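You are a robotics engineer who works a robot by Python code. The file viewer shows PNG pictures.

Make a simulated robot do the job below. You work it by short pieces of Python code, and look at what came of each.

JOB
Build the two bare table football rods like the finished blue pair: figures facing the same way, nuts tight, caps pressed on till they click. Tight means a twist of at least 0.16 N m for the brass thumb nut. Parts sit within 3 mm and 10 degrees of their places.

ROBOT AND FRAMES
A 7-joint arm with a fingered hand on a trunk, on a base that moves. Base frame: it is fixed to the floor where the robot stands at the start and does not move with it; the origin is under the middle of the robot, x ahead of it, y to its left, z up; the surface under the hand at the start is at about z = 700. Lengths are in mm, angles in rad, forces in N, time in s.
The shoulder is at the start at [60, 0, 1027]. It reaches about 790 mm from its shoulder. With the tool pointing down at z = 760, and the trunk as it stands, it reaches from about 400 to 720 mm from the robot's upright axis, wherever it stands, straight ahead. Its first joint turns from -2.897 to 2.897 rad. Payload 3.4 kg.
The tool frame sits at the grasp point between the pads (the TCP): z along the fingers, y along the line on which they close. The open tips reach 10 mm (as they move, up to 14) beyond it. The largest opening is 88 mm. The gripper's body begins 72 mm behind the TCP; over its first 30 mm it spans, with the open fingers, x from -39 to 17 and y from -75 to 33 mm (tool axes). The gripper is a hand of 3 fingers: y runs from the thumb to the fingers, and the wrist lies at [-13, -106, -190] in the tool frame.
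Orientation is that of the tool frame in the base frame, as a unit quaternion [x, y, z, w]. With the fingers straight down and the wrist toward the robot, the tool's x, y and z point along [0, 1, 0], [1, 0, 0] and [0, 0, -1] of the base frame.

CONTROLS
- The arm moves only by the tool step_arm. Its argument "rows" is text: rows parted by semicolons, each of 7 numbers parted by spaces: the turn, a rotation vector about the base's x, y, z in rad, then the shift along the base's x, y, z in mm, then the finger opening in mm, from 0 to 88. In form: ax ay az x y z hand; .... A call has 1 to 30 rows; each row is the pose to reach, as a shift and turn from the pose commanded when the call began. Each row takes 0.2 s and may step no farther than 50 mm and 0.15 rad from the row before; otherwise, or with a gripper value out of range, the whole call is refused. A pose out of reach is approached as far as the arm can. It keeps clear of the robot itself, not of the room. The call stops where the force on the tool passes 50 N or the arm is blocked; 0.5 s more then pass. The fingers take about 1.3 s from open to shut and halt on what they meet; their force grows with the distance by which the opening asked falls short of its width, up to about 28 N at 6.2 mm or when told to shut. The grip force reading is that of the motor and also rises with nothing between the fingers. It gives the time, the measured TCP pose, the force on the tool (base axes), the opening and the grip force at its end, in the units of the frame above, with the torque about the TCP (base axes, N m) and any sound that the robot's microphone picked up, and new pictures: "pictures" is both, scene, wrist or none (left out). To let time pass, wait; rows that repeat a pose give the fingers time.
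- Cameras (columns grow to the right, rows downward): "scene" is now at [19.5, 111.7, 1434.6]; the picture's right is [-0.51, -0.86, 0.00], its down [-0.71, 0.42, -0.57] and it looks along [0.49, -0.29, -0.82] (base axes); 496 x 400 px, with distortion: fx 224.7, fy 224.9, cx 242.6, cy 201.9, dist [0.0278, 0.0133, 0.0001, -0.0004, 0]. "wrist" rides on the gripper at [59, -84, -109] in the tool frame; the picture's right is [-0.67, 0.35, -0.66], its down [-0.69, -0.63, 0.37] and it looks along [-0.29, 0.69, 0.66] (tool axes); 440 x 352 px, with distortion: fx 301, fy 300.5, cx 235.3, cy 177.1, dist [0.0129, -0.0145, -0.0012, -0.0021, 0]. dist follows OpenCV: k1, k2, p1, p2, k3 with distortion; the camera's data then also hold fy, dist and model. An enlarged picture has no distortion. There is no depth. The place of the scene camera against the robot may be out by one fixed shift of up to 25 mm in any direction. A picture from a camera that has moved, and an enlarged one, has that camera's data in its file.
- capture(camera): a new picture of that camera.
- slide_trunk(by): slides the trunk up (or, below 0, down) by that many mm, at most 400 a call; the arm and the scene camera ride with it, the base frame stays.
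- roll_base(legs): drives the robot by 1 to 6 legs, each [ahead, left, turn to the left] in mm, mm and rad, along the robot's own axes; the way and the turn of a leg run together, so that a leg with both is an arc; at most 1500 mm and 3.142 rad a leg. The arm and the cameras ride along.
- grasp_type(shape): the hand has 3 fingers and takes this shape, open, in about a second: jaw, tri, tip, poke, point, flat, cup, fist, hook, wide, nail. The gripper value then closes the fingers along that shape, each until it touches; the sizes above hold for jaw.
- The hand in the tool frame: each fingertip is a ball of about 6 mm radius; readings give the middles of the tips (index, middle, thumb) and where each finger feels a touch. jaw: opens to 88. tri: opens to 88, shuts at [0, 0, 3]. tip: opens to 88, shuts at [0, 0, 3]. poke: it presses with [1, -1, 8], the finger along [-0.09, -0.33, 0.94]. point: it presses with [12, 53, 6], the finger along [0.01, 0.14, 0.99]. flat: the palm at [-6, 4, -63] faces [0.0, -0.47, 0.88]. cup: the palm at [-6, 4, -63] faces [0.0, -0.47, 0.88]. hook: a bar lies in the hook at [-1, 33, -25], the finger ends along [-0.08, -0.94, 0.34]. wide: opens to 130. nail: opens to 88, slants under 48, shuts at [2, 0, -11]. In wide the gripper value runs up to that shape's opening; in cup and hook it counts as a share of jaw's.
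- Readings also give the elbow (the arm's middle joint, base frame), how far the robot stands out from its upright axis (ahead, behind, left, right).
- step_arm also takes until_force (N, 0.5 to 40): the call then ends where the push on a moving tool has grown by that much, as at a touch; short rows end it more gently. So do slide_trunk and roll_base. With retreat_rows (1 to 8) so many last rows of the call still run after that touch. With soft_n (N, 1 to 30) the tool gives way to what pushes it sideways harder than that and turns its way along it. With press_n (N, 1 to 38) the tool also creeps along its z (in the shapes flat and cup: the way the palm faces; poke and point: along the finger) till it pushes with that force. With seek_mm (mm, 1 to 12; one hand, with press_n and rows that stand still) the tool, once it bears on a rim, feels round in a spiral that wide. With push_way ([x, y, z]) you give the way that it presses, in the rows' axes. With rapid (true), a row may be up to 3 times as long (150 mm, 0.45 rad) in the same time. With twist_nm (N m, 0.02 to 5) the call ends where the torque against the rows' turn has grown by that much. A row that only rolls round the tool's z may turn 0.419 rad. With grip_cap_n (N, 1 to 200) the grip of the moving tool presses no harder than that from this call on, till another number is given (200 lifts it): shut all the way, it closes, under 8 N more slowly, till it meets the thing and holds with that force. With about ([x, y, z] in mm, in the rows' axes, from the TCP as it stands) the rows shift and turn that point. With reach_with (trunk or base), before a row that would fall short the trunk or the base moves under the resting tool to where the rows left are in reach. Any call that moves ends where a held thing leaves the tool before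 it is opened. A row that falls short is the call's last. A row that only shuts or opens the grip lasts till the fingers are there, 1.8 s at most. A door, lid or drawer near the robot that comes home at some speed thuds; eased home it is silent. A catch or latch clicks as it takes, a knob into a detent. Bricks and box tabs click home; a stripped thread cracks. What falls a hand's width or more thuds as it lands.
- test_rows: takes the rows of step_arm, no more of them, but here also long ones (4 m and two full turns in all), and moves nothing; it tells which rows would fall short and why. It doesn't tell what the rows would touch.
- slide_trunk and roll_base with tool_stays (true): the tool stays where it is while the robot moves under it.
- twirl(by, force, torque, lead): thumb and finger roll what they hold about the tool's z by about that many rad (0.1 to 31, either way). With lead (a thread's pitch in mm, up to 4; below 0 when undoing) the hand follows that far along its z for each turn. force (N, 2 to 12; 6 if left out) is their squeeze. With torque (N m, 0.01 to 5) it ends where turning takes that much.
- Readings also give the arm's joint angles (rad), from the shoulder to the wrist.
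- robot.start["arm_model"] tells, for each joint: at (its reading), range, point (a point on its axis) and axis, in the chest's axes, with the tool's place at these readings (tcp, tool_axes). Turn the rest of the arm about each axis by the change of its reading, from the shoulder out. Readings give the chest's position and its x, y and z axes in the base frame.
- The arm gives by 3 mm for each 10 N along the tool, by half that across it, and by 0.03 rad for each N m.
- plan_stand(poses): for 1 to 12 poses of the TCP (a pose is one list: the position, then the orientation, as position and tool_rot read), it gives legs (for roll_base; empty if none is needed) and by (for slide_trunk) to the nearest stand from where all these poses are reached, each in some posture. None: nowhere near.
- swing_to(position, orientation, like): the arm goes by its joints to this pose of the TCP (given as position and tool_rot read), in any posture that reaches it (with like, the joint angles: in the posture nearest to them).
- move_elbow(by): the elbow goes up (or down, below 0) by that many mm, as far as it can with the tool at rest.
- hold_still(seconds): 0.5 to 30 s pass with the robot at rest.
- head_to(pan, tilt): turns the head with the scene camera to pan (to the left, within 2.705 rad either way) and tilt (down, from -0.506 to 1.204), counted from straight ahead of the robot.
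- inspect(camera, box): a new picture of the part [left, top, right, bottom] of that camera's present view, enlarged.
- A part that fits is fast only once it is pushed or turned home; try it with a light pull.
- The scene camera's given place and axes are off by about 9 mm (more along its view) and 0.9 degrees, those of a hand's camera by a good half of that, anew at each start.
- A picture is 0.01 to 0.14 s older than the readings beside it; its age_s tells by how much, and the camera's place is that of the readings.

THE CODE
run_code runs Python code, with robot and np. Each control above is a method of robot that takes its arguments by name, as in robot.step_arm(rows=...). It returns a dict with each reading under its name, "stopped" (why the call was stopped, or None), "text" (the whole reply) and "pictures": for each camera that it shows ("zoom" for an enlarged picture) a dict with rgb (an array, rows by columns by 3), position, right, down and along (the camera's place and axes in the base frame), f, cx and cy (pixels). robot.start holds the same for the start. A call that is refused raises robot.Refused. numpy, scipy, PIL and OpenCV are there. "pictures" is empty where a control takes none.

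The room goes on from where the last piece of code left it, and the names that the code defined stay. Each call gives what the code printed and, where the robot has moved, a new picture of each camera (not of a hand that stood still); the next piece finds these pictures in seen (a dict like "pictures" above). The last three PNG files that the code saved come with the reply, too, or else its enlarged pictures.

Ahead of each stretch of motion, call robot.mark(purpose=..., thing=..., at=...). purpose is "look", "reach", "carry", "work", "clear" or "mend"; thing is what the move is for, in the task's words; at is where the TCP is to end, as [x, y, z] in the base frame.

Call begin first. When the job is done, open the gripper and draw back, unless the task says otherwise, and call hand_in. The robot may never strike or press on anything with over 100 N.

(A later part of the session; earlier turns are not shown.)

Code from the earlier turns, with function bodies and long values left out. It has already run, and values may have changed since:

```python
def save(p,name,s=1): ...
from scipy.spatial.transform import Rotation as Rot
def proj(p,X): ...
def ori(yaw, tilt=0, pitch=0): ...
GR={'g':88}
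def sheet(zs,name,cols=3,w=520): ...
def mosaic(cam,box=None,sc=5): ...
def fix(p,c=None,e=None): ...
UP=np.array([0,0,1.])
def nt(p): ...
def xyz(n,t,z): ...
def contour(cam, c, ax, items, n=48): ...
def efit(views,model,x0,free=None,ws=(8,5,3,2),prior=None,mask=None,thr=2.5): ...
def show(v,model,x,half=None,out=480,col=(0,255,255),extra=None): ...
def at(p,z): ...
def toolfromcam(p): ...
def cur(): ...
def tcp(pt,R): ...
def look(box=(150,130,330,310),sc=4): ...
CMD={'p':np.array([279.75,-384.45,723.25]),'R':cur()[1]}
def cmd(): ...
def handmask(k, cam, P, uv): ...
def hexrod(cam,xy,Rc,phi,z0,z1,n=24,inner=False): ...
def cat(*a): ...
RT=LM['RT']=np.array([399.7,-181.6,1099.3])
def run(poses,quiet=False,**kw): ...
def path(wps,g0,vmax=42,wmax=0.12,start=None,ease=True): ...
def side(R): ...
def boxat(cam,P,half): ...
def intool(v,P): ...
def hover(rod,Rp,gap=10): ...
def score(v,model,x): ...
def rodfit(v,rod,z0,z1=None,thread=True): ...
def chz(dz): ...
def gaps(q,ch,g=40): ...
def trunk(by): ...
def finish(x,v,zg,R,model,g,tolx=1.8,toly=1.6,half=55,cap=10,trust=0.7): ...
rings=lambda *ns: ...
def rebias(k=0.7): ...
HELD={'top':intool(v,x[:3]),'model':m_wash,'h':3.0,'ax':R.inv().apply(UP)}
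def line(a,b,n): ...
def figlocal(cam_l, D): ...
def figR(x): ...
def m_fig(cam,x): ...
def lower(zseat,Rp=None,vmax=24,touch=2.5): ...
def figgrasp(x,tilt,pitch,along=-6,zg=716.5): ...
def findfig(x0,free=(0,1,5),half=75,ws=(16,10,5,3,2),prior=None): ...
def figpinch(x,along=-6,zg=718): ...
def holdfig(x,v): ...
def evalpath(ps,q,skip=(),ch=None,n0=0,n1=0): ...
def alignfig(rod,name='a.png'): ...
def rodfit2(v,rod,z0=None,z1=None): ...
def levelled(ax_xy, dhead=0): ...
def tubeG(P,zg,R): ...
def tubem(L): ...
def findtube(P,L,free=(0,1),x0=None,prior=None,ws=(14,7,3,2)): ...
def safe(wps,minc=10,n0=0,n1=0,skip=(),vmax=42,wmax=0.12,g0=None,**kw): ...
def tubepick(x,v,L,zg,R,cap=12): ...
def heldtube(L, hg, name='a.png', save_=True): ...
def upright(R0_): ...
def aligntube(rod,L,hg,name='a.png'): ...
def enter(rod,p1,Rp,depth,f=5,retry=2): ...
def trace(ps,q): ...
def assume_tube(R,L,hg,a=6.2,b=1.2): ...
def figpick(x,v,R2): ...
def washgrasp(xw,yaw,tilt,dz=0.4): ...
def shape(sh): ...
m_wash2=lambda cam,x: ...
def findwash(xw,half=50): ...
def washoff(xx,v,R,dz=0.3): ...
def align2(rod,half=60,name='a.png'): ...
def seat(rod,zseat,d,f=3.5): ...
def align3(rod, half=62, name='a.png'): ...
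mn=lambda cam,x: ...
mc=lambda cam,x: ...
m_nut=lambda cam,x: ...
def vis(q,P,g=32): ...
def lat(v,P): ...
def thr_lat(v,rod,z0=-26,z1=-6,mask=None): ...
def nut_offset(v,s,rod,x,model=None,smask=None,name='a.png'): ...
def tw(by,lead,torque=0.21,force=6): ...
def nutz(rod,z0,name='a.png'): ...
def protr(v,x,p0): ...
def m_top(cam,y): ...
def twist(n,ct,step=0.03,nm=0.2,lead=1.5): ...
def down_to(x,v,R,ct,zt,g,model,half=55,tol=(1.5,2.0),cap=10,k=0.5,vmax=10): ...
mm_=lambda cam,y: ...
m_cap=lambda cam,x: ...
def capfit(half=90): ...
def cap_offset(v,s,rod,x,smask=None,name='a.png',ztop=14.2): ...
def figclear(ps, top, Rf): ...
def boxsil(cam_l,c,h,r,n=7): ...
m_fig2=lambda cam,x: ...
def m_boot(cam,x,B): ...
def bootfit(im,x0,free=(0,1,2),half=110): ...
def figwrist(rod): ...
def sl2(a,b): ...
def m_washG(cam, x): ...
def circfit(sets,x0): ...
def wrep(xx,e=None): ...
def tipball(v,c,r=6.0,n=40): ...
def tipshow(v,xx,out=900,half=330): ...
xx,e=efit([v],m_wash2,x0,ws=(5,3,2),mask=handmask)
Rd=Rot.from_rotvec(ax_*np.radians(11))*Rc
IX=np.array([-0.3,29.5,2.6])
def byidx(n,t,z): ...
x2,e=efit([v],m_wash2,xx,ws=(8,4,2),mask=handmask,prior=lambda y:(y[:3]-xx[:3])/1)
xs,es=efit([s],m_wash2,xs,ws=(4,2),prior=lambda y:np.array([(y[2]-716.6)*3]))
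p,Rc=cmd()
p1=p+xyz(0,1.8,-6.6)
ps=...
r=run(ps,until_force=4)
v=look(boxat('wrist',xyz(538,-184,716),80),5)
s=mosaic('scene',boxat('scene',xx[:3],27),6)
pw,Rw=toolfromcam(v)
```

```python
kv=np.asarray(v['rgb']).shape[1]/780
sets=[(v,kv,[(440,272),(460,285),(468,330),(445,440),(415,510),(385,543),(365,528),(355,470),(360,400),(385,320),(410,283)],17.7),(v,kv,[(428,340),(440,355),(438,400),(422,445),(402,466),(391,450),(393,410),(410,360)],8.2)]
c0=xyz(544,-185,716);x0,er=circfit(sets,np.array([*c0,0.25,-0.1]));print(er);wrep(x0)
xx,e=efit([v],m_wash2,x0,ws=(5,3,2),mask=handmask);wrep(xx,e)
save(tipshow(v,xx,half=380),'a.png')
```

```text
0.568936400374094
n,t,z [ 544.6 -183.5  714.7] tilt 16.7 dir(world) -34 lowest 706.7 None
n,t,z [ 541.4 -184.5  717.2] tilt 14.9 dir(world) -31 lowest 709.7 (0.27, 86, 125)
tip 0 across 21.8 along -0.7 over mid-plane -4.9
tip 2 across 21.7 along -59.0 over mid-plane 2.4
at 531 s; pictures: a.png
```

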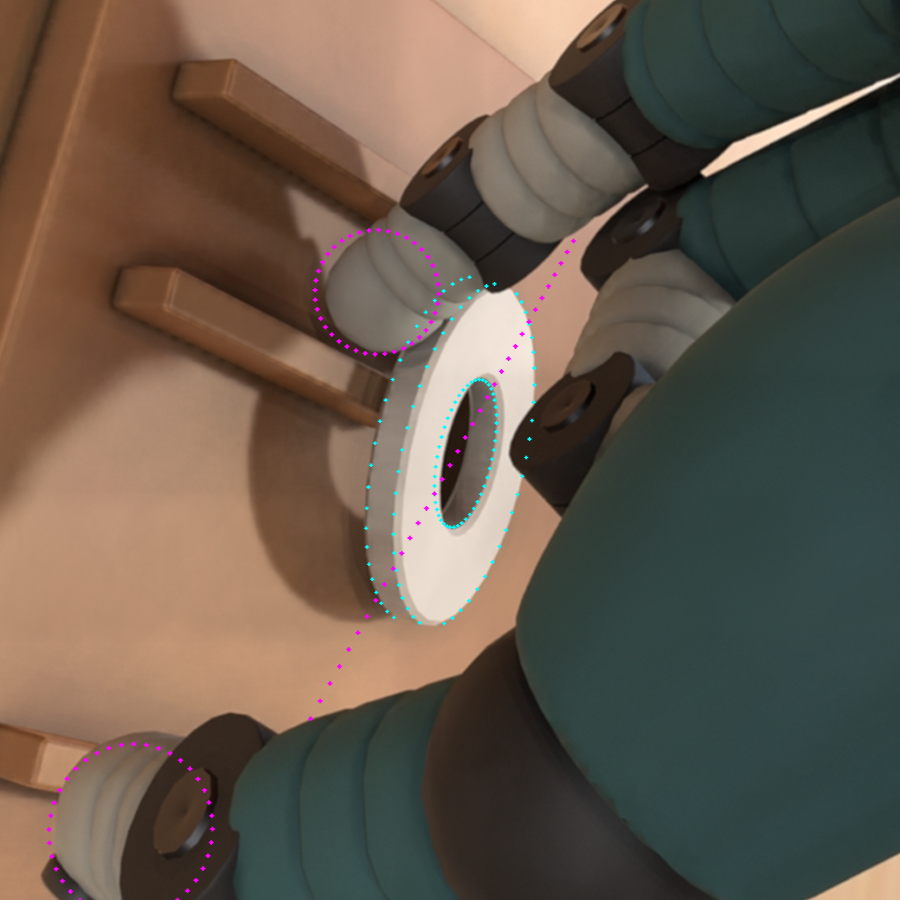

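```python
xe=np.array([*xyz(543.3,-184.2,716.2),xx[3],xx[4]])
def wtarget(xe,yaw,tilt,ac=3.7):
    R,c,nrm=washgrasp(xe,yaw,tilt,dz=0);yv=R.apply([0,1,0]);return R,c+ac*np.cross(nrm,yv)-R.apply([0,-0.6,2.7])
R1,P1=wtarget(xe,59,-39);p,Rc=cmd();print(nt(P1))
robot.mark(purpose='reach',thing='washer',at=[float(v_) for v_ in P1])
w=[(p+xyz(-4,0.5,4),Rd,46),(p+xyz(-2,6,17),Rd,46),(P1+[0,0,22],sl2(Rd,R1)(0.85),47),(P1+[0,0,9],R1,47)]
r=safe(w,vmax=12,wmax=0.1)
v=look(boxat('wrist',xe[:3],75),5);s=mosaic('scene',boxat('scene',xe[:3],27),6)
best=[]
for dz in (-2,0,2):
    x0=xe+[0,0,dz,0,0];x2,e=efit([v],m_wash2,x0,ws=(8,4,2),mask=handmask,prior=lambda y:(y[:3]-x0[:3])/2);best.append((score(v,m_wash2,x2),x2,e))
best.sort(key=lambda o:-o[0]);x2=best[0][1];wrep(x2,best[0][2]);washoff(x2,v,R1,dz=0)
xs,es=efit([s],m_wash2,xe,ws=(6,4,2),prior=lambda y:np.array([(y[2]-716.2)*3]));wrep(xs,es)
sheet([tipshow(v,x2,half=400),show(s,m_wash2,xs,out=780,half=110)],'a.png',w=780)
```

```text
[ 538.5 -182.6  718.2]
plan: rows 10 clear 70.4 margin 0.19 err 0.0 dq 0.10 sw -8 [1.05, 1.42, 0.12, 1.01, 0.85, 0.9, -2.81]
t 533.4 pos [447.0, -351.2, 725.9] F [-0.2, -1.0, -0.9] T [0.0, 0.01, 0.01] w 47.7 ff 0.1 stop None
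    err [-1.3 -0.8 -1.4] [-0.2  0.2 -0. ] q [1.051, 1.424, 0.129, 1.004, 0.834, 0.901, -2.8] tips [0.3, 28.6, 3.8] [-0.3, -30.1, 3.1]
n,t,z [ 540.1 -185.9  718.3] tilt 15.0 dir(world) -31 lowest 710.8 (0.26, 98, 128)
washer - pinch: across -3.7 along -0.4 normal -5.6 pinch axis out of plane -0.4 deg
n,t,z [ 544.6 -186.1  716.2] tilt 9.9 dir(world) -56 lowest 710.1 (0.24, 105, 126)
tip 0 across 3.2 along 29.0 over mid-plane 4.3
tip 2 across 3.2 along -29.7 over mid-plane 5.7
at 533 s; pictures: scene, wrist, a.png
```

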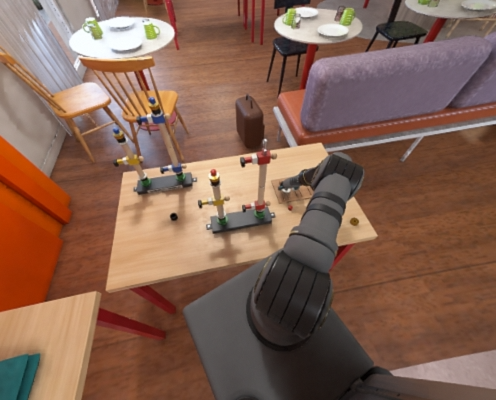

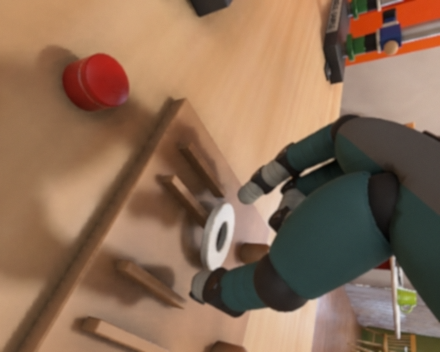

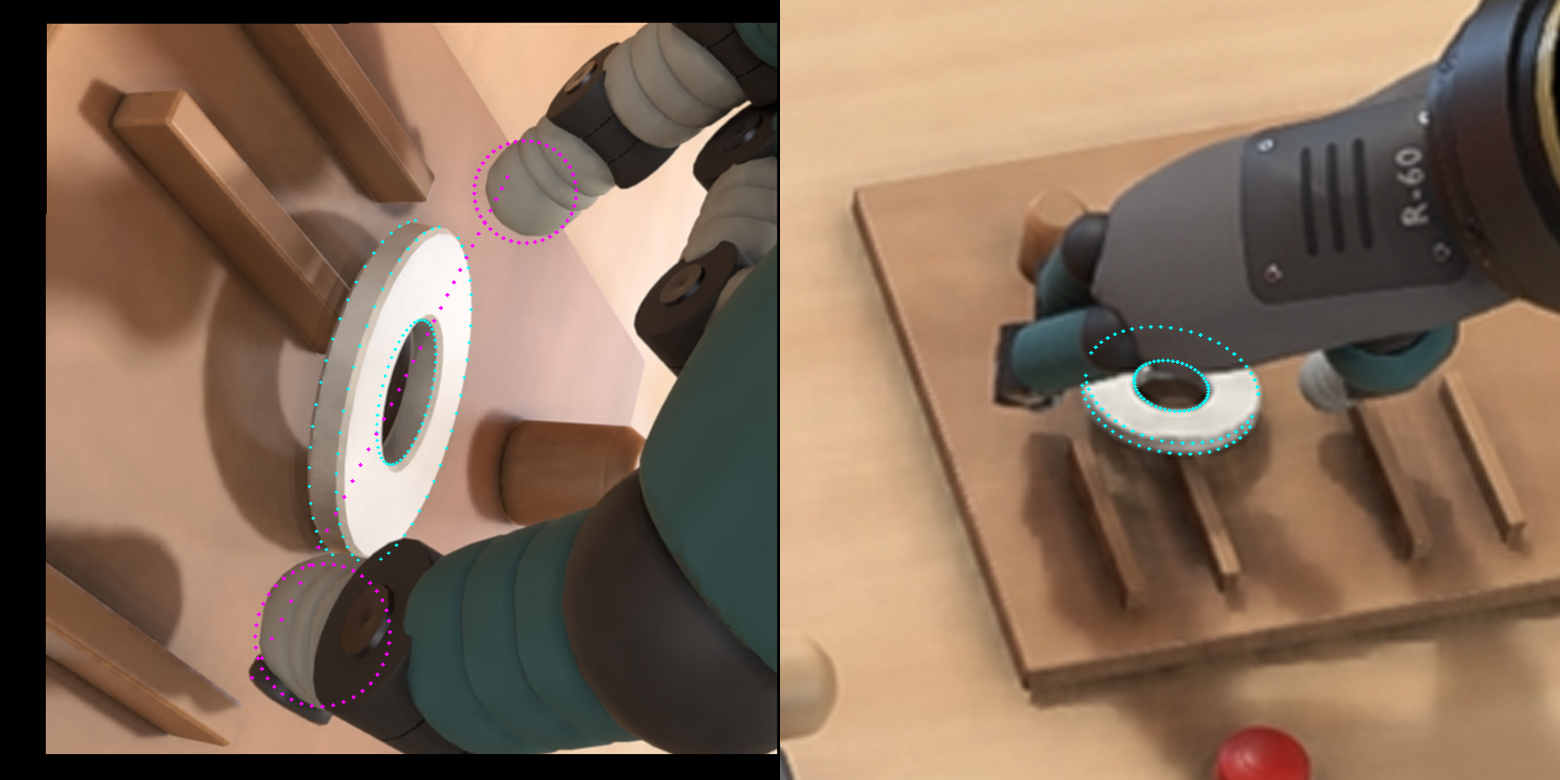

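```python
def wfit(v,x0):
    md=lambda cam,x:contour(cam,x[:3],[x[3],x[4],1],[('c',x[5],-0.4,'back'),('c',x[5]-0.3,0,'front'),('c',7.9,-0.5,'all'),('c',x[5],-2.8,'front')])
    def pr(y): tl=np.arctan(np.hypot(y[3],y[4]));return np.array([(y[2]-3*np.cos(tl)-18*np.sin(tl)-707.9)*10])
    y,e=efit([v],md,[*x0[:5],18.2],ws=(8,4,2),mask=handmask,prior=pr);print('radius',y[5]);wrep(y,e);return y[:5]
x3=wfit(v,x2);d,o=washoff(x3,v,R1,dz=0)
nrm=np.array([x3[3],x3[4],1]);nrm/=np.linalg.norm(nrm);yv=R1.apply([0,1,0]);T=d+3.7*np.cross(nrm,yv)+0.6*yv;print('move',T,nt(T))
p,Rc=cmd();T0=at(T,0)*0.85
r=run([(p+T0*0.7+[0,0,-2.5],R1,47),(p+T0+[0,0,-4.5],R1,47)]+[(p+T0+[0,0,-k],R1,47) for k in (6,7,8,9,10,11)],until_force=2)
v=look(boxat('wrist',xe[:3],75),5);x3=wfit(v,x3);washoff(x3,v,R1,dz=0)
save(tipshow(v,x3,half=380),'a.png')
```

```text
radius 18.69152749645802
n,t,z [ 544.2 -183.8  715.5] tilt 14.9 dir(world) -31 lowest 707.9 (0.26, 95, 127)
washer - pinch: across -7.9 along 2.5 normal -7.4 pinch axis out of plane -0.4 deg
move [ 3.4  1.5 -8.2] [ 2.7  2.5 -8.2]
t 535.5 pos [448.2, -352.5, 718.5] F [-0.6, -0.2, 1.3] T [0.01, 0.03, 0.03] w 47.7 ff 0.2 stop stopped in row 8: the force on the tool changed by as much as was asked; the commanded pose now lies on the row's line, as far along as the tool got
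    ['touch: [[2.2, 32.0, 9.8], -, -]']
    err [-1.8 -2.2  0. ] [-0.1  0.1 -0.1] q [1.044, 1.459, 0.131, 0.965, 0.833, 0.902, -2.793] tips [0.3, 28.6, 3.8] [-0.3, -30.1, 3.1]
radius 18.531162687236726
n,t,z [ 542.4 -185.4  716.6] tilt 18.9 dir(world) -29 lowest 707.9 (0.34, 43, 127)
washer - pinch: across -1.9 along -2.1 normal -1.0 pinch axis out of plane 0.4 deg
tip 0 across 1.4 along 30.7 over mid-plane 0.2
tip 2 across 1.4 along -28.0 over mid-plane 0.7
at 535 s; pictures: scene, wrist, a.png
```

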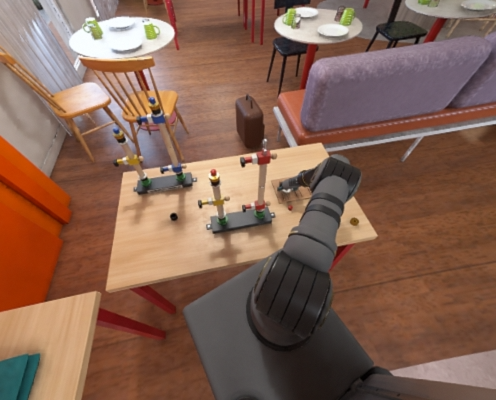

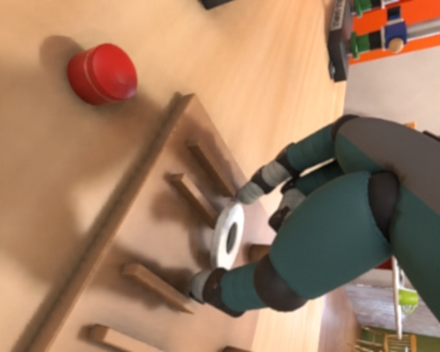

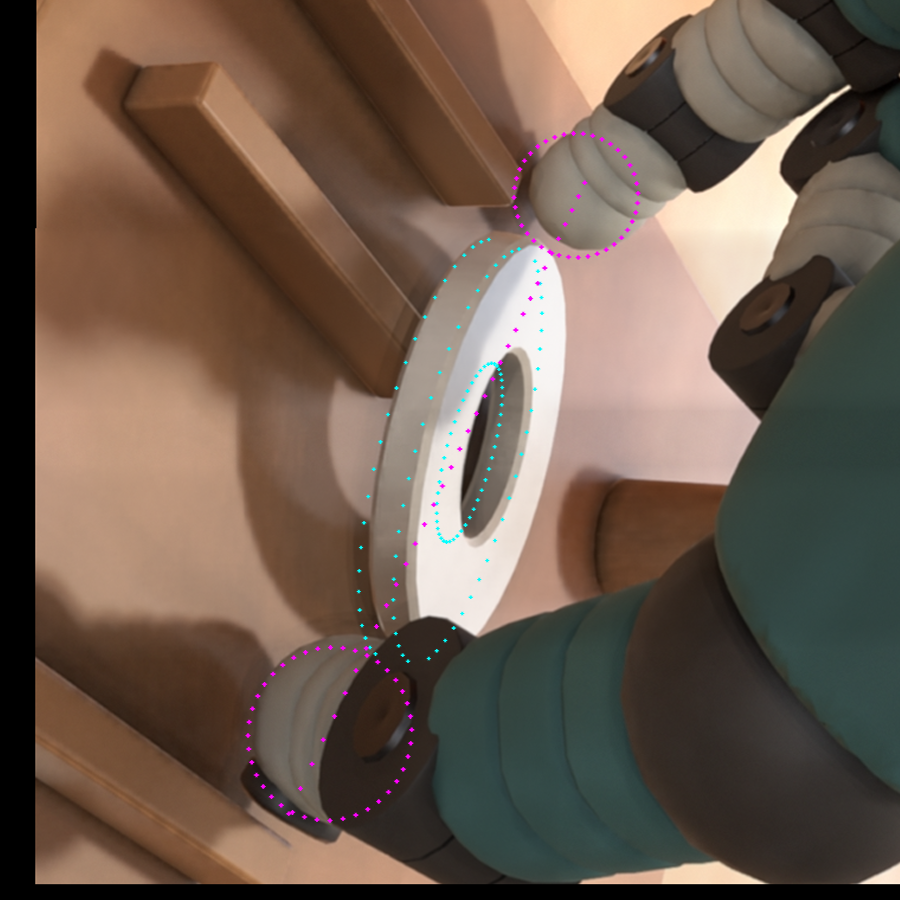

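```python
md=lambda cam,x:contour(cam,x[:3],[x[3],x[4],1],[('c',18.3,-0.4,'back'),('c',18.0,0,'front'),('c',7.9,-0.5,'all'),('c',18.3,-2.8,'front')])
best=[]
for dn in (-2,1,4):
    for dt in (-2,1):
        for dz in (-1.5,0,1.5,3):
            x0=np.array([*xyz(544+dn,-184+dt,715.5+dz),x2[3],x2[4]]);y,e=efit([v],md,x0,free=[0,1,2],ws=(8,4,2),mask=handmask);best.append((score(v,md,y),y,e))
best.sort(key=lambda o:-o[0])
for b in best[:3]: wrep(b[1],(b[0],b[2]))
y,e=efit([v],md,best[0][1],ws=(3,2),mask=handmask);wrep(y,e);washoff(y,v,R1,dz=0);x3=y
s=mosaic('scene',boxat('scene',xe[:3],27),6)
sheet([tipshow(v,x3,half=380),show(s,m_wash2,xs,out=780,half=90)],'a.png',w=780)
```

```text
n,t,z [ 549.1 -180.9  714.3] tilt 15.0 dir(world) -31 lowest 706.8 (5.189279556274414, (0.61, 82, 123))
n,t,z [ 542.3 -184.6  718.3] tilt 15.0 dir(world) -31 lowest 710.8 (4.9854841232299805, (0.3, 83, 123))
n,t,z [ 541.8 -184.9  718.6] tilt 15.0 dir(world) -31 lowest 711.0 (4.826174259185791, (0.23, 82, 123))
n,t,z [ 546.9 -182.2  715.8] tilt 15.5 dir(world) -30 lowest 708.0 (0.35, 84, 125)
washer - pinch: across -5.8 along 1.9 normal -0.9 pinch axis out of plane -0.0 deg
tip 0 across 5.3 along 26.7 over mid-plane -0.1
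tip 2 across 5.3 along -32.0 over mid-plane 0.8
at 535 s; pictures: a.png
```

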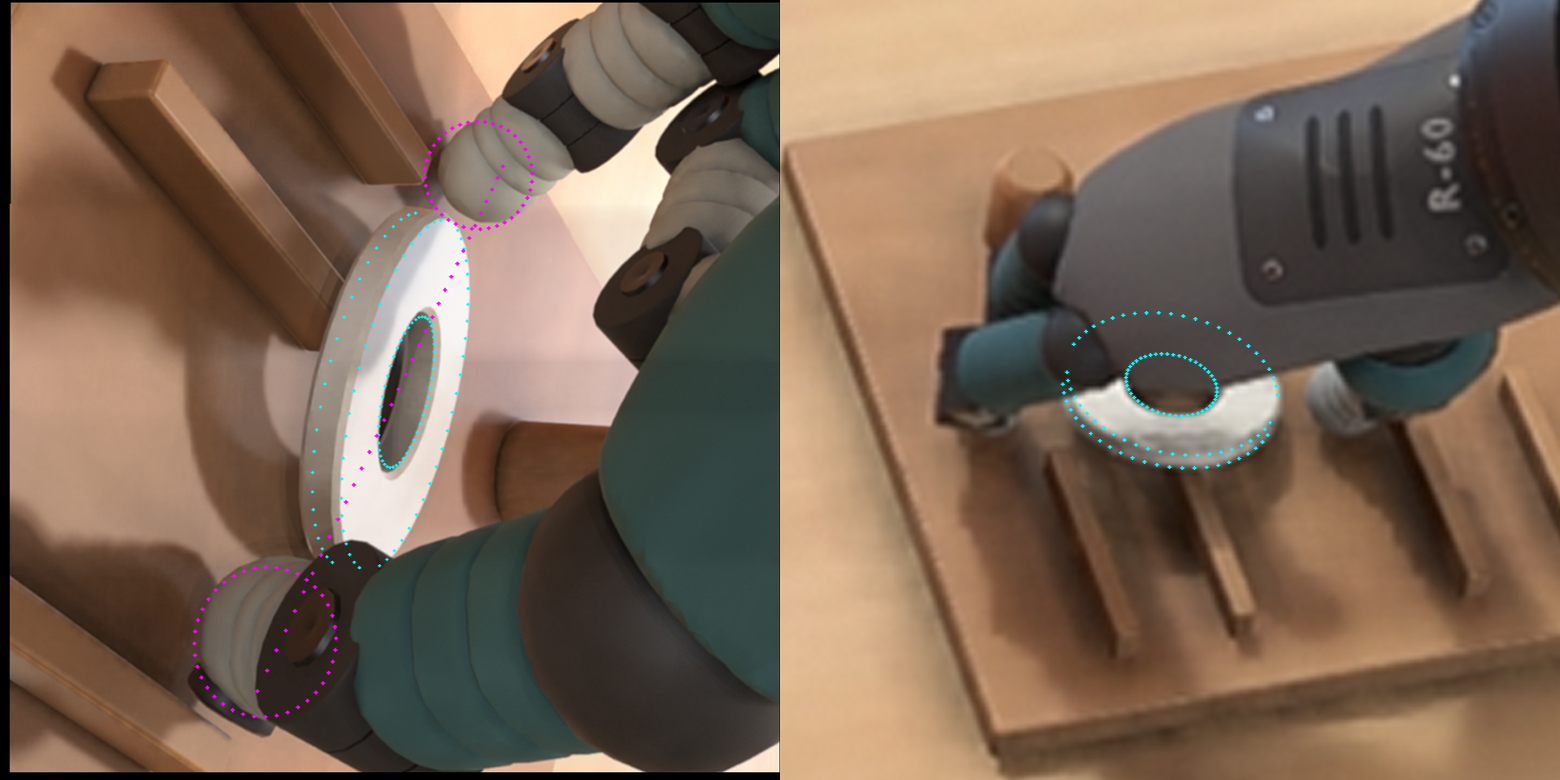

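```python
p,Rc=cmd();p=p+[0,0,-0.5]
r=run([(p,R1,41),(p,R1,35),(p,R1,30.5)],grip_cap_n=7);print(r['fingertips'])
v=look(boxat('wrist',xe[:3],75),5);s=mosaic('scene',boxat('scene',xe[:3],27),6)
sheet([tipshow(v,x3,half=380),show(s,m_wash2,xs,out=780,half=90)],'a.png',w=780)
```

```text
t 536.9 pos [449.6, -353.6, 717.0] F [0.4, 0.2, 1.2] T [0.0, 0.04, -0.03] w 31.6 ff 4.4 stop None
    ['mean force: [0.16, -0.08, 1.25]', 'touch: [[-1.1, 16.4, 3.0], -, [1.4, -18.0, 3.7]]']
    err [-0.8 -2.4 -1.4] [-0.2  0.2 -0.1] q [1.04, 1.461, 0.131, 0.96, 0.831, 0.902, -2.791] tips [-0.5, 21.2, 3.0] [0.0, -21.4, 1.9]
[[-0.5, 21.2, 3.0], [-7.3, -3.4, -46.5], [0.0, -21.4, 1.9]]
tip 0 across 4.6 along 20.2 over mid-plane -1.4
tip 2 across 5.7 along -22.4 over mid-plane -0.7
at 537 s; pictures: scene, wrist, a.png
```

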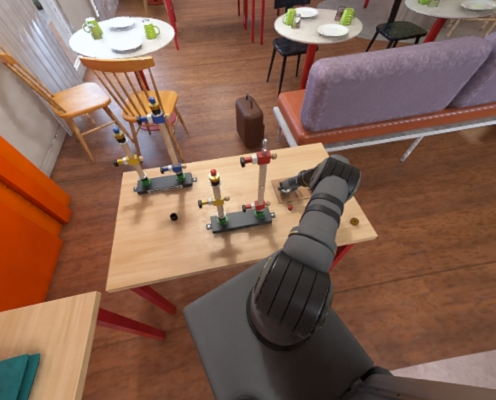

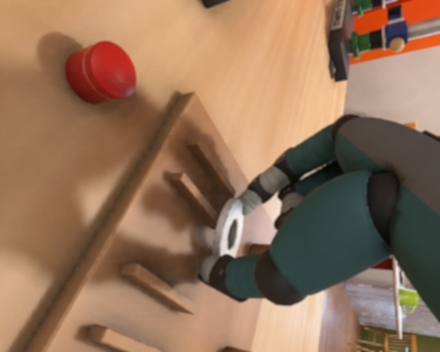

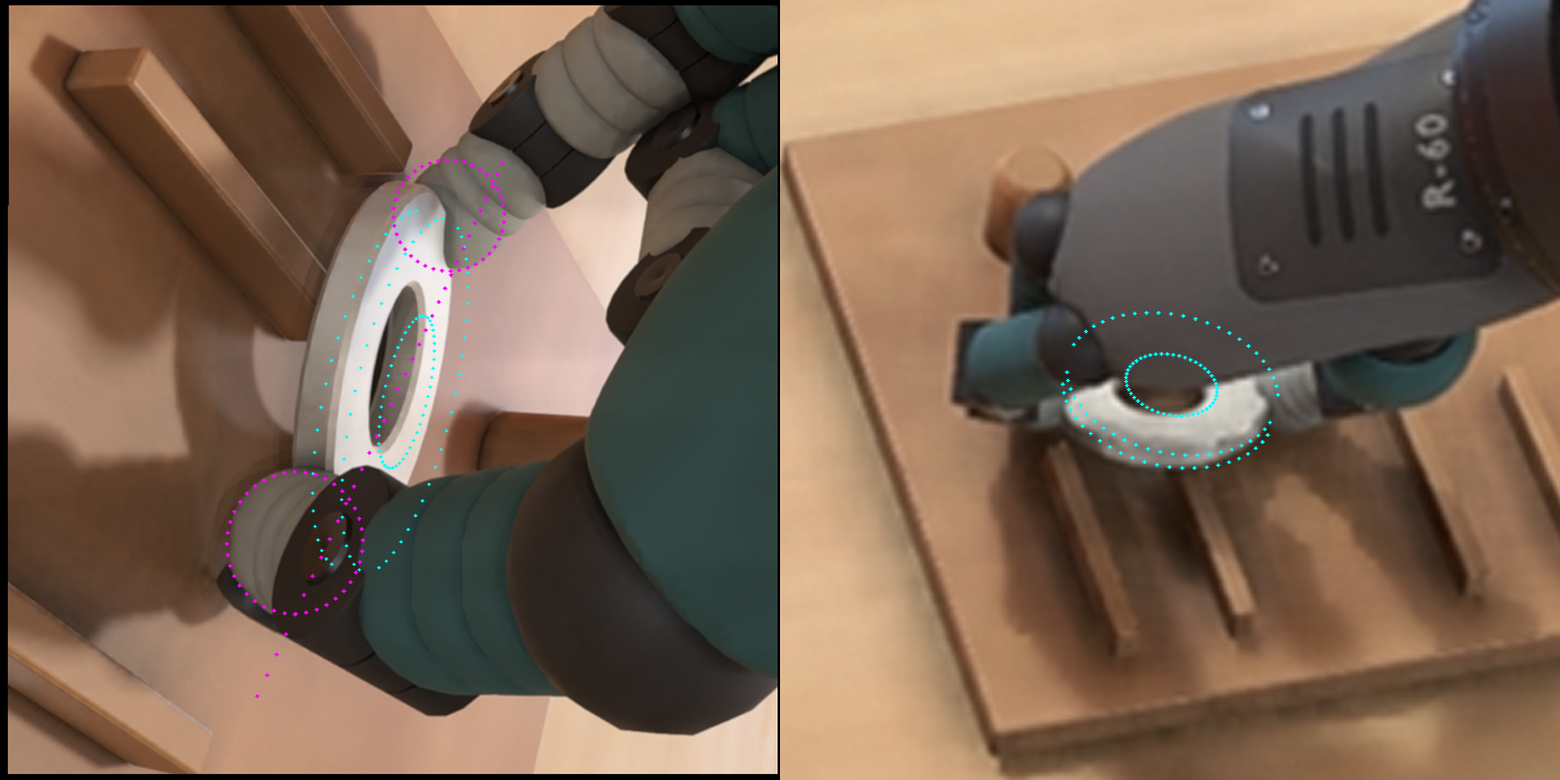

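```python
GW=30.5
p,Rc=cmd();R2=ori(-20,-39)
robot.mark(purpose='carry',thing='washer onto the tall rod',at=[float(v_) for v_ in tcp(at(RT,1053),R2)])
r=run([(p+[0,0,k],R1,GW) for k in (3,9,18,27,33)])
v=look(boxat('wrist',cur()[0],70),5);pw,Rw=toolfromcam(v);nrm=np.array([x3[3],x3[4],1]);nrm/=np.linalg.norm(nrm);yv=Rw.apply([0,1,0])
best=[]
for ac in (2,4,6):
    for dn in (-1,0,1):
        for dtl in (-0.06,0,0.06):
            c=pw+Rw.apply([-0.2,-0.5,2.5])-ac*np.cross(nrm,yv)+(1.5+dn)*nrm;n2=Rot.from_rotvec(yv*dtl).apply(nrm)
            x0=np.array([*c,n2[0]/n2[2],n2[1]/n2[2]]);y,e=efit([v],md,x0,ws=(8,4,2),mask=handmask,prior=lambda y:np.array([((y[:3]-c)@yv)*3]));best.append((score(v,md,y),y,e))
best.sort(key=lambda o:-o[0])
for b in best[:4]: wrep(b[1],(round(b[0],1),b[2],intool(v,b[1][:3])))
x4=best[0][1];washoff(x4,v,R1,dz=0);save(tipshow(v,x4,half=330),'a.png')
```

```text
t 538.4 pos [449.9, -353.1, 751.1] F [0.1, -0.1, -0.7] T [0.01, 0.01, -0.04] w 29.5 ff 2.3 stop None
    ['touch: [[-0.7, 16.5, 3.8], -, [0.8, -17.5, 2.0]]']
    err [-0.5 -3.  -0.9] [-0.2  0.2 -0.1] q [1.049, 1.347, 0.136, 1.068, 0.826, 0.901, -2.777] tips [-0.2, 20.9, 3.7] [-0.5, -21.3, 3.8]
n,t,z [ 542.6 -184.2  749.3] tilt 15.8 dir(world) -20 lowest 741.5 (4.5, (0.22, 63, 126), array([-1.4, -0.6,  1.2]))
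n,t,z [ 550.  -181.   744.9] tilt 18.0 dir(world) -27 lowest 736.5 (3.8, (0.34, 67, 126), array([-5.7,  4.1,  7.9]))
n,t,z [ 544.2 -184.4  749.1] tilt 22.1 dir(world) -22 lowest 739.6 (3.7, (0.35, 63, 126), array([-2.9, -0.5,  2.1]))
n,t,z [ 542.8 -184.1  748.4] tilt 16.8 dir(world) -27 lowest 740.3 (3.5, (0.4, 57, 126), array([-1.2, -0.5,  2.1]))
washer - pinch: across -0.2 along -0.6 normal 0.5 pinch axis out of plane 2.7 deg
tip 0 across -0.6 along 21.6 over mid-plane -0.2
tip 2 across -0.9 along -20.6 over mid-plane -2.0
at 538 s; pictures: scene, wrist, a.png
```

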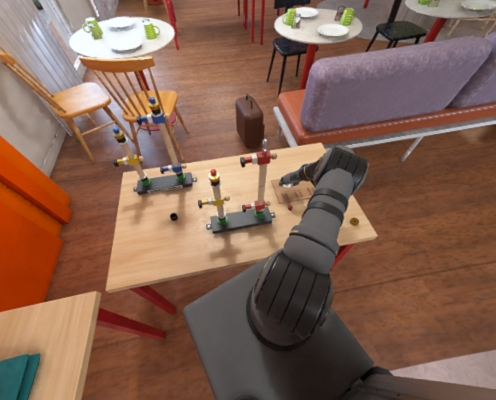

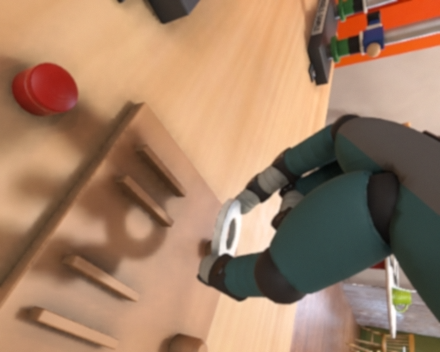

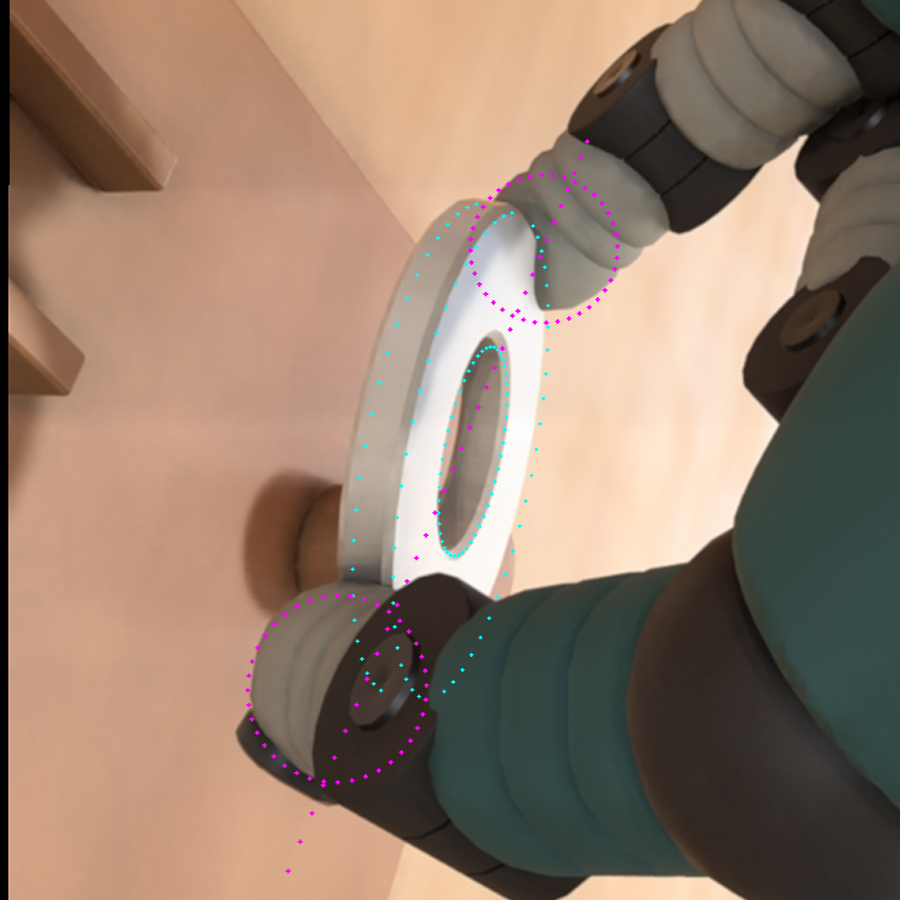

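```python
nn=np.array([x4[3],x4[4],1]);nn/=np.linalg.norm(nn);a_fit=Rw.inv().apply(nn);a_nom=ori(0,-39).inv().apply(UP);print(a_fit,a_nom)
a=a_fit*0.5+a_nom*0.5;a/=np.linalg.norm(a)
HELD.clear();HELD.update(top=np.array([-2.0,-0.5,1.7]),ax=a,h=3.0,model=md)
GW=26;P1=cmd()[0];R2=upright(ori(42,-39));P2=hover(RT,R2,11);s2=sl2(R1,R2)
w=[(P1+[0,0,30],R1,GW),(xyz(555,-185,980),s2(0.2),GW),(xyz(520,-115,1130),s2(0.55),GW),(P2+xyz(30,-18,24),s2(0.9),GW),(P2,R2,GW)]
GR['g']=GW
r=safe(w,n1=3,g0=34,vmax=36,grip_cap_n=6)
v=look(boxat('wrist',cur()[0]-[0,0,14],90),4);s=mosaic('scene',boxat('scene',at(RT,1100),27),6)
p,Rc=cur();pw,Rw=toolfromcam(v)
def hx(p,R): a=R.apply(HELD['ax']);return np.array([*(p+R.apply(HELD['top'])),a[0]/a[2],a[1]/a[2]])
sheet([show(v,md,hx(pw,Rw),out=780,half=330,extra=np.array([RT])),show(s,md,hx(p,Rc),out=780,half=130,extra=np.array([RT]))],'a.png',w=780)
```

```text
[-0.6  0.  -0.8] [-0.6  0.  -0.8]
plan: rows 18 clear 40.1 margin 0.22 err 0.0 dq 0.19 sw 3 [0.94, -0.31, 0.17, 2.33, 1.15, 0.74, -2.48]
t 543.4 pos [398.3, -182.3, 1112.4] F [0.0, -0.5, 0.2] T [0.0, 0.05, -0.02] w 28.8 ff 3.5 stop None
    ['touch: [[-0.8, 17.7, 4.7], -, [0.6, -16.9, 1.9]]']
    err [-1.  -2.3 -1.1] [-0.  -0.1 -0. ] q [0.967, -0.293, 0.185, 2.314, 1.152, 0.749, -2.484] tips [-0.2, 20.9, 3.7] [0.0, -20.8, 1.5]
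at 543 s; pictures: scene, wrist, a.png
```

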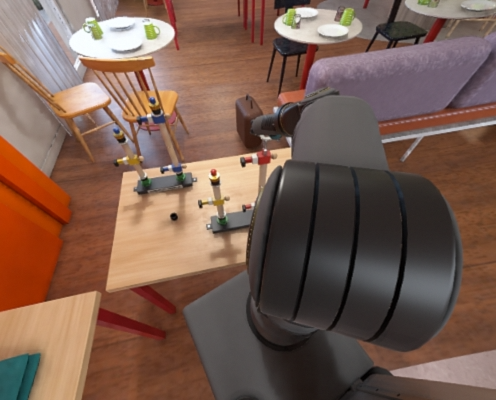

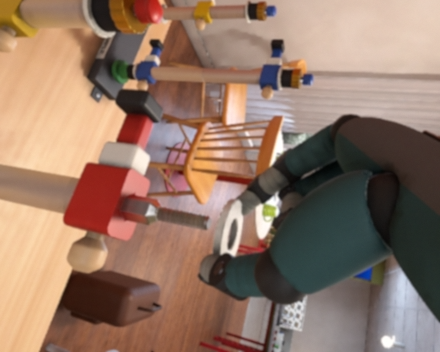

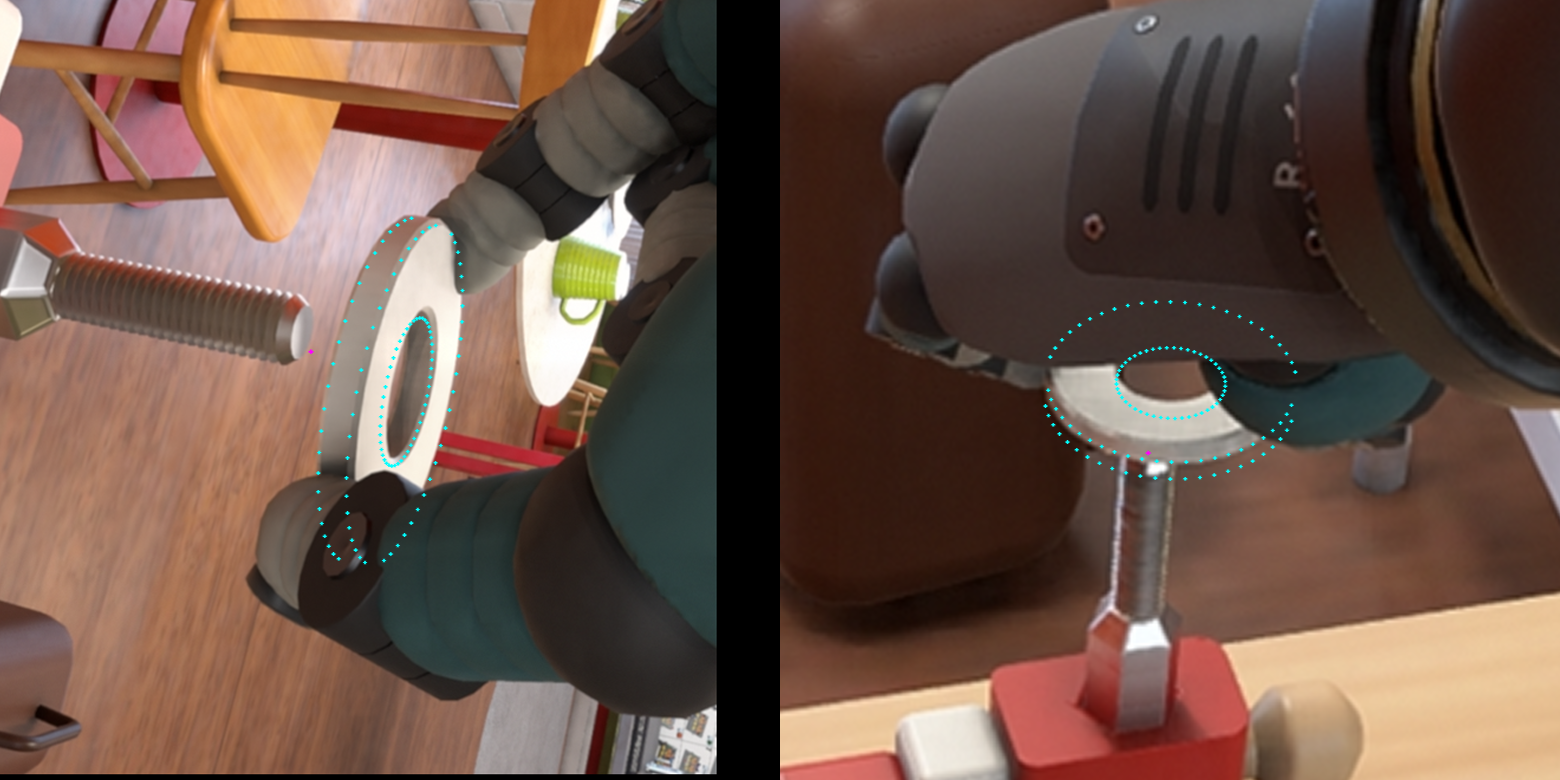

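```python
def rodreg(im,rod,mask=None,tip=True):
    # shift of the camera, across its view, that puts the rod's model on the rod
    cam=fix(im);d=rod-cam['position'];d/=np.linalg.norm(d);l=np.cross(UP,d);l/=np.linalg.norm(l);u=np.cross(d,l)
    def mod(cam,k):
        P=rod+k[0]*l+k[1]*u;it=[('s',3.9,-24,-4,10)]+([('c',2.8,0,'all')] if tip else [])
        sh=hexrod(cam,P[:2],7.3,70.5,P[2]-47,P[2]-36)
        return cat(contour(cam,P,UP,it),sh)
    best=[]
    for a in (-2,0,2):
        for b in (-1.5,0,1.5):
            k,e=efit([im],mod,[a,b],ws=(8,4,2),mask=mask,prior=lambda k:k*0.3);best.append((score(im,mod,k),k,e))
    best.sort(key=lambda o:-o[0]);k=best[0][1];print('rod shift',k,best[0][2])
    out=dict(im);out['position']=np.array(im['position'])-(k[0]*l+k[1]*u);return out,mod,k
vr,mv,kv_=rodreg(v,RT);sr,ms,ks_=rodreg(s,RT)
cs=np.atleast_2d(proj(fix(s),RT))[0]
def jm(k,cam,P,uv):
    if k==0: return handmask(k,dict(cam,tool=(cam['tool'][0]+vr['position']-np.array(v['position']),cam['tool'][1])),P,uv)
    return (uv[:,1]>cs[1]-28)&(uv[:,0]<cs[0]+18)
best=[]
for dx in (0,3):
    for dy in (0,-3):
        for dz in (0,1.5):
            x0=hx(p,Rc)+[dx,dy,dz,0,0];y,e=efit([vr,sr],md,x0,ws=(8,4,2),mask=jm);best.append((score(vr,md,y)+score(sr,md,y),y,e))
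best.sort(key=lambda o:-o[0])
for b in best[:4]: print(round(b[0],1),b[1][:3]-RT,np.degrees(b[1][3:]),b[2])
y=best[0][1];print('arm',hx(p,Rc)[:3]-RT,'tracking',p-CMD['p'])
sheet([show(vr,md,y,out=780,half=330,extra=mv(fix(vr),[0,0])[0]),show(sr,md,y,out=780,half=130,extra=ms(fix(sr),[0,0])[0])],'a.png',w=780)
```

```text
rod shift [ 1.9 -1.5] (0.5, 118, 120)
rod shift [ 0.6 -2.5] (0.65, 118, 120)
9.3 [ 4.4 -3.5 12.8] [-0.1 -0.7] (0.36, 92, 245)
9.2 [ 4.6 -3.7 12.8] [-0.2 -0.4] (0.32, 91, 245)
9.1 [ 0.8 -3.9 13.8] [1.2 1. ] (0.33, 92, 245)
9.1 [ 0.9 -4.1 13.8] [1.3 1.1] (0.28, 92, 245)
arm [-1.  -2.3 12.9] tracking [-1.  -2.3 -1.1]
at 543 s; pictures: a.png
```

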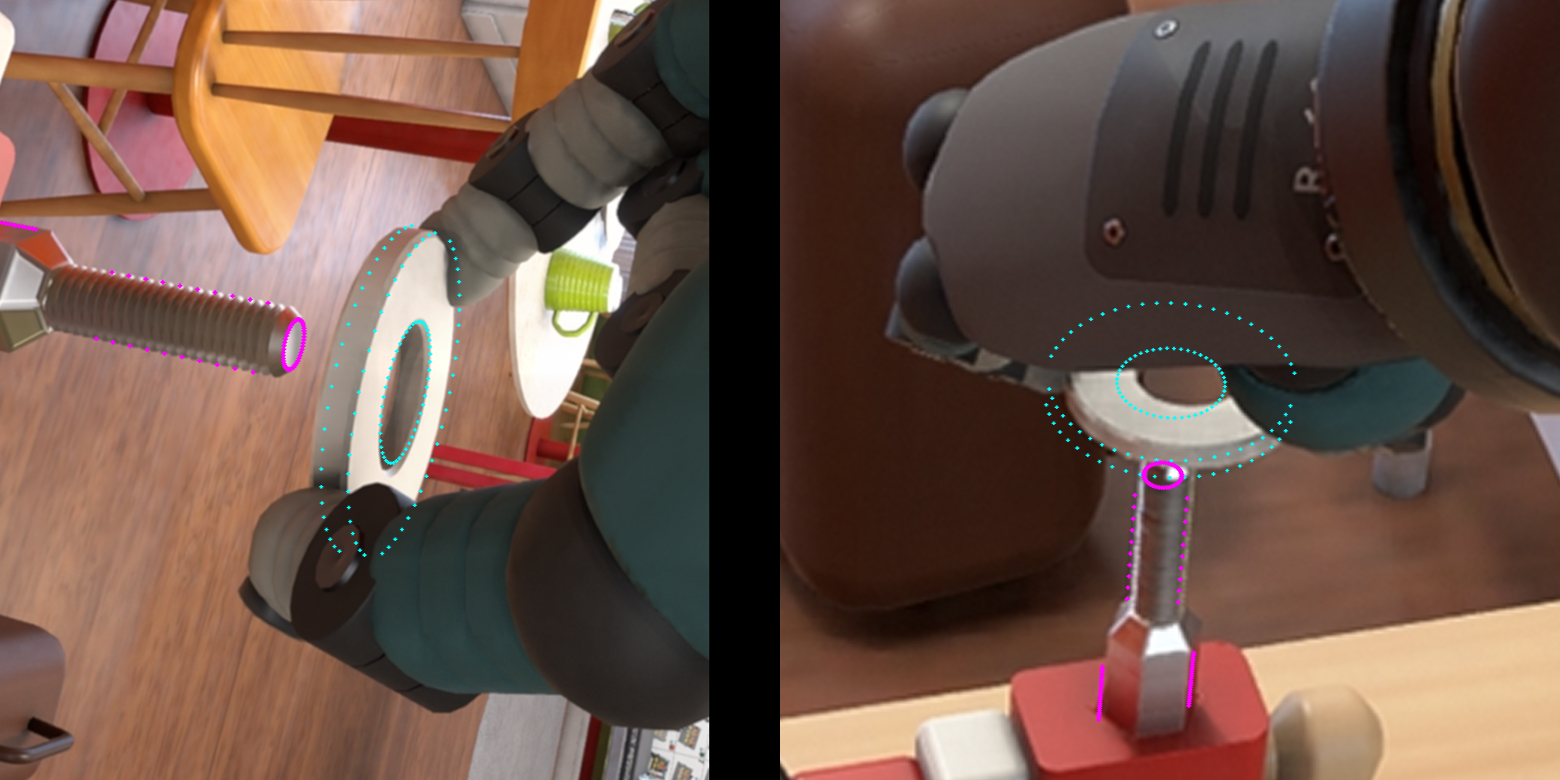

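```python
ls=lat(s,RT);ys,_=rodfit2(s,RT,z0=RT[2]-47);sr=dict(s);sr['position']=np.array(s['position'])-np.r_[ys-RT[:2],0]
best=[]
for dx,dy in ((3.3,-4.7),(5,-6),(1.5,-4),(4,-3.5)):
    for dz in (12,13):
        x0=np.array([*(RT+[dx,dy,dz]),0,0]);y,e=efit([vr,sr],md,x0,ws=(5,3,2),mask=jm,prior=lambda y:y[3:]/0.03);best.append((score(vr,md,y),score(sr,md,y),y,e))
best.sort(key=lambda o:-o[0]-o[1])
for b in best[:6]: print(round(b[0],1),round(b[1],1),b[2][:3]-RT,np.degrees(b[2][3:]),b[3])
y=best[0][2];print(lat(v,RT),ls)
sheet([show(vr,md,y,out=780,half=300,extra=mv(fix(vr),[0,0])[0]),show(sr,md,y,out=780,half=110,extra=ms(fix(sr),[0,0])[0])],'a.png',w=780)
```

```text
rod seen 0.6 to the left (0.57, 61, 65)
5.7 5.3 [ 0.8 -4.1 13.8] [1.4 1.1] (0.23, 111, 247)
5.6 5.3 [ 0.9 -4.1 13.8] [1.1 1.1] (0.25, 105, 247)
5.6 5.2 [ 0.9 -3.9 13.8] [0.8 0.7] (0.25, 113, 247)
5.6 5.2 [ 1.  -3.6 13.9] [0.4 0.3] (0.26, 112, 247)
5.6 5.1 [ 1.3 -3.6 13.5] [ 1.3 -0.3] (0.49, 117, 247)
3.9 5.1 [ 2.  -4.2 12.8] [-0.2 -1.6] (0.33, 106, 247)
[0.2 1. ] [0.6 0.8]
at 543 s; pictures: a.png
```

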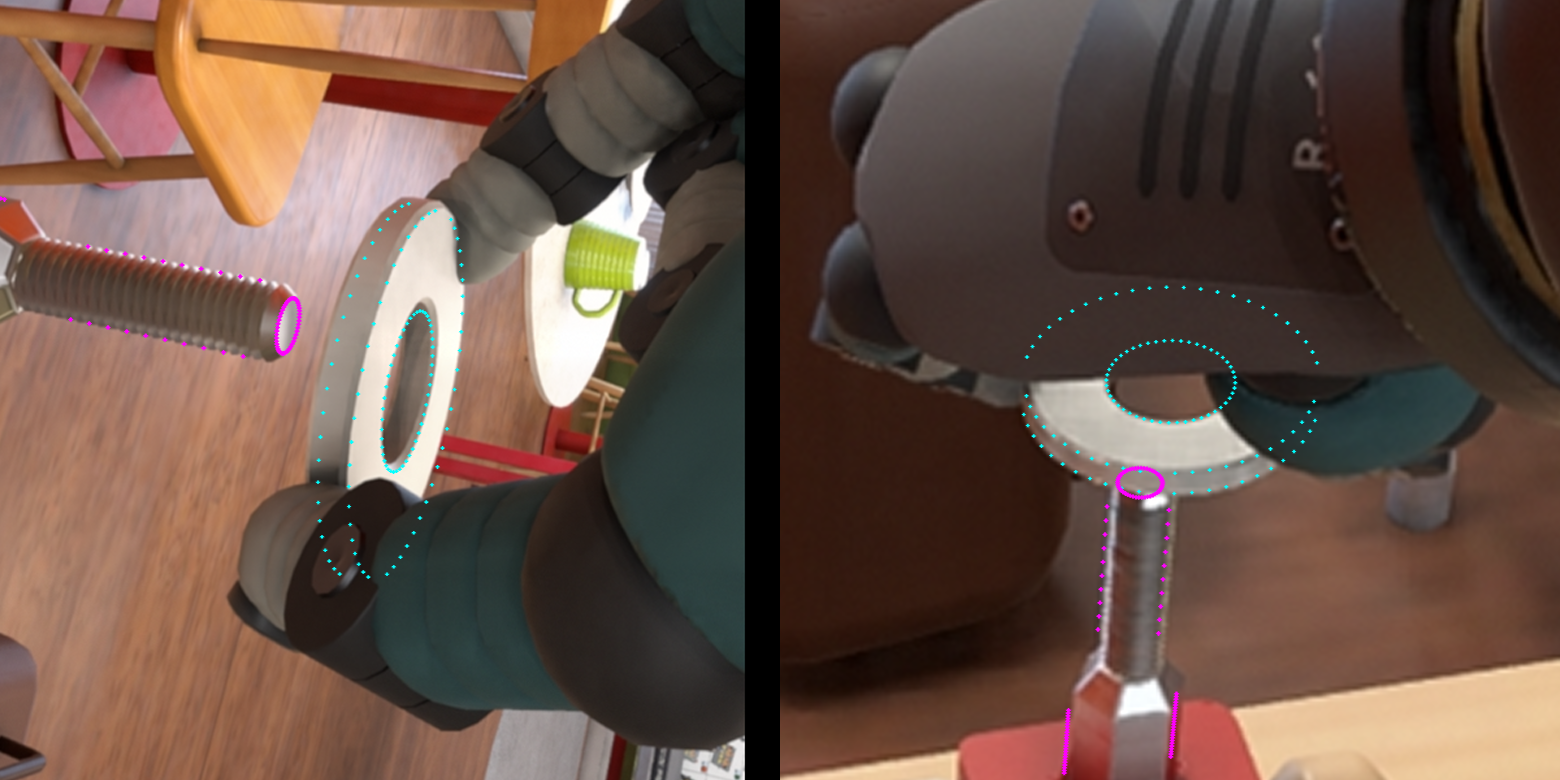

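```python
p,Rc=cmd();p1=p+[-1.8,3.4,0]
r=run([(p+(p1-p)*0.6+[0,0,-2],Rc,GW),(p1+[0,0,-5],Rc,GW)]+[(p1+[0,0,-k],Rc,GW) for k in (8,10.5,13,16,20,23)],until_force=2.5)
def wjoint(guess):
    v=look(boxat('wrist',cur()[0]-[0,0,8],90),4);s=mosaic('scene',boxat('scene',cur()[0]-[0,0,8],27),6);return v,s
v,s=wjoint(None);sheet([v,s],'a.png',w=780)
```

```text
t 545.5 pos [396.3, -178.2, 1090.5] F [0.5, 0.1, -0.2] T [0.03, -0.01, 0.01] w 28.8 ff 2.8 stop None
    ['touch: [[-1.0, 17.2, 4.0], -, [0.6, -16.6, 1.9]]']
    err [-0.5 -1.7 -0. ] [-0.  -0.1 -0.1] q [0.939, -0.272, 0.171, 2.375, 1.232, 0.703, -2.59] tips [-0.2, 20.9, 3.7] [0.0, -20.8, 1.5]
at 546 s; pictures: scene, wrist, a.png
```

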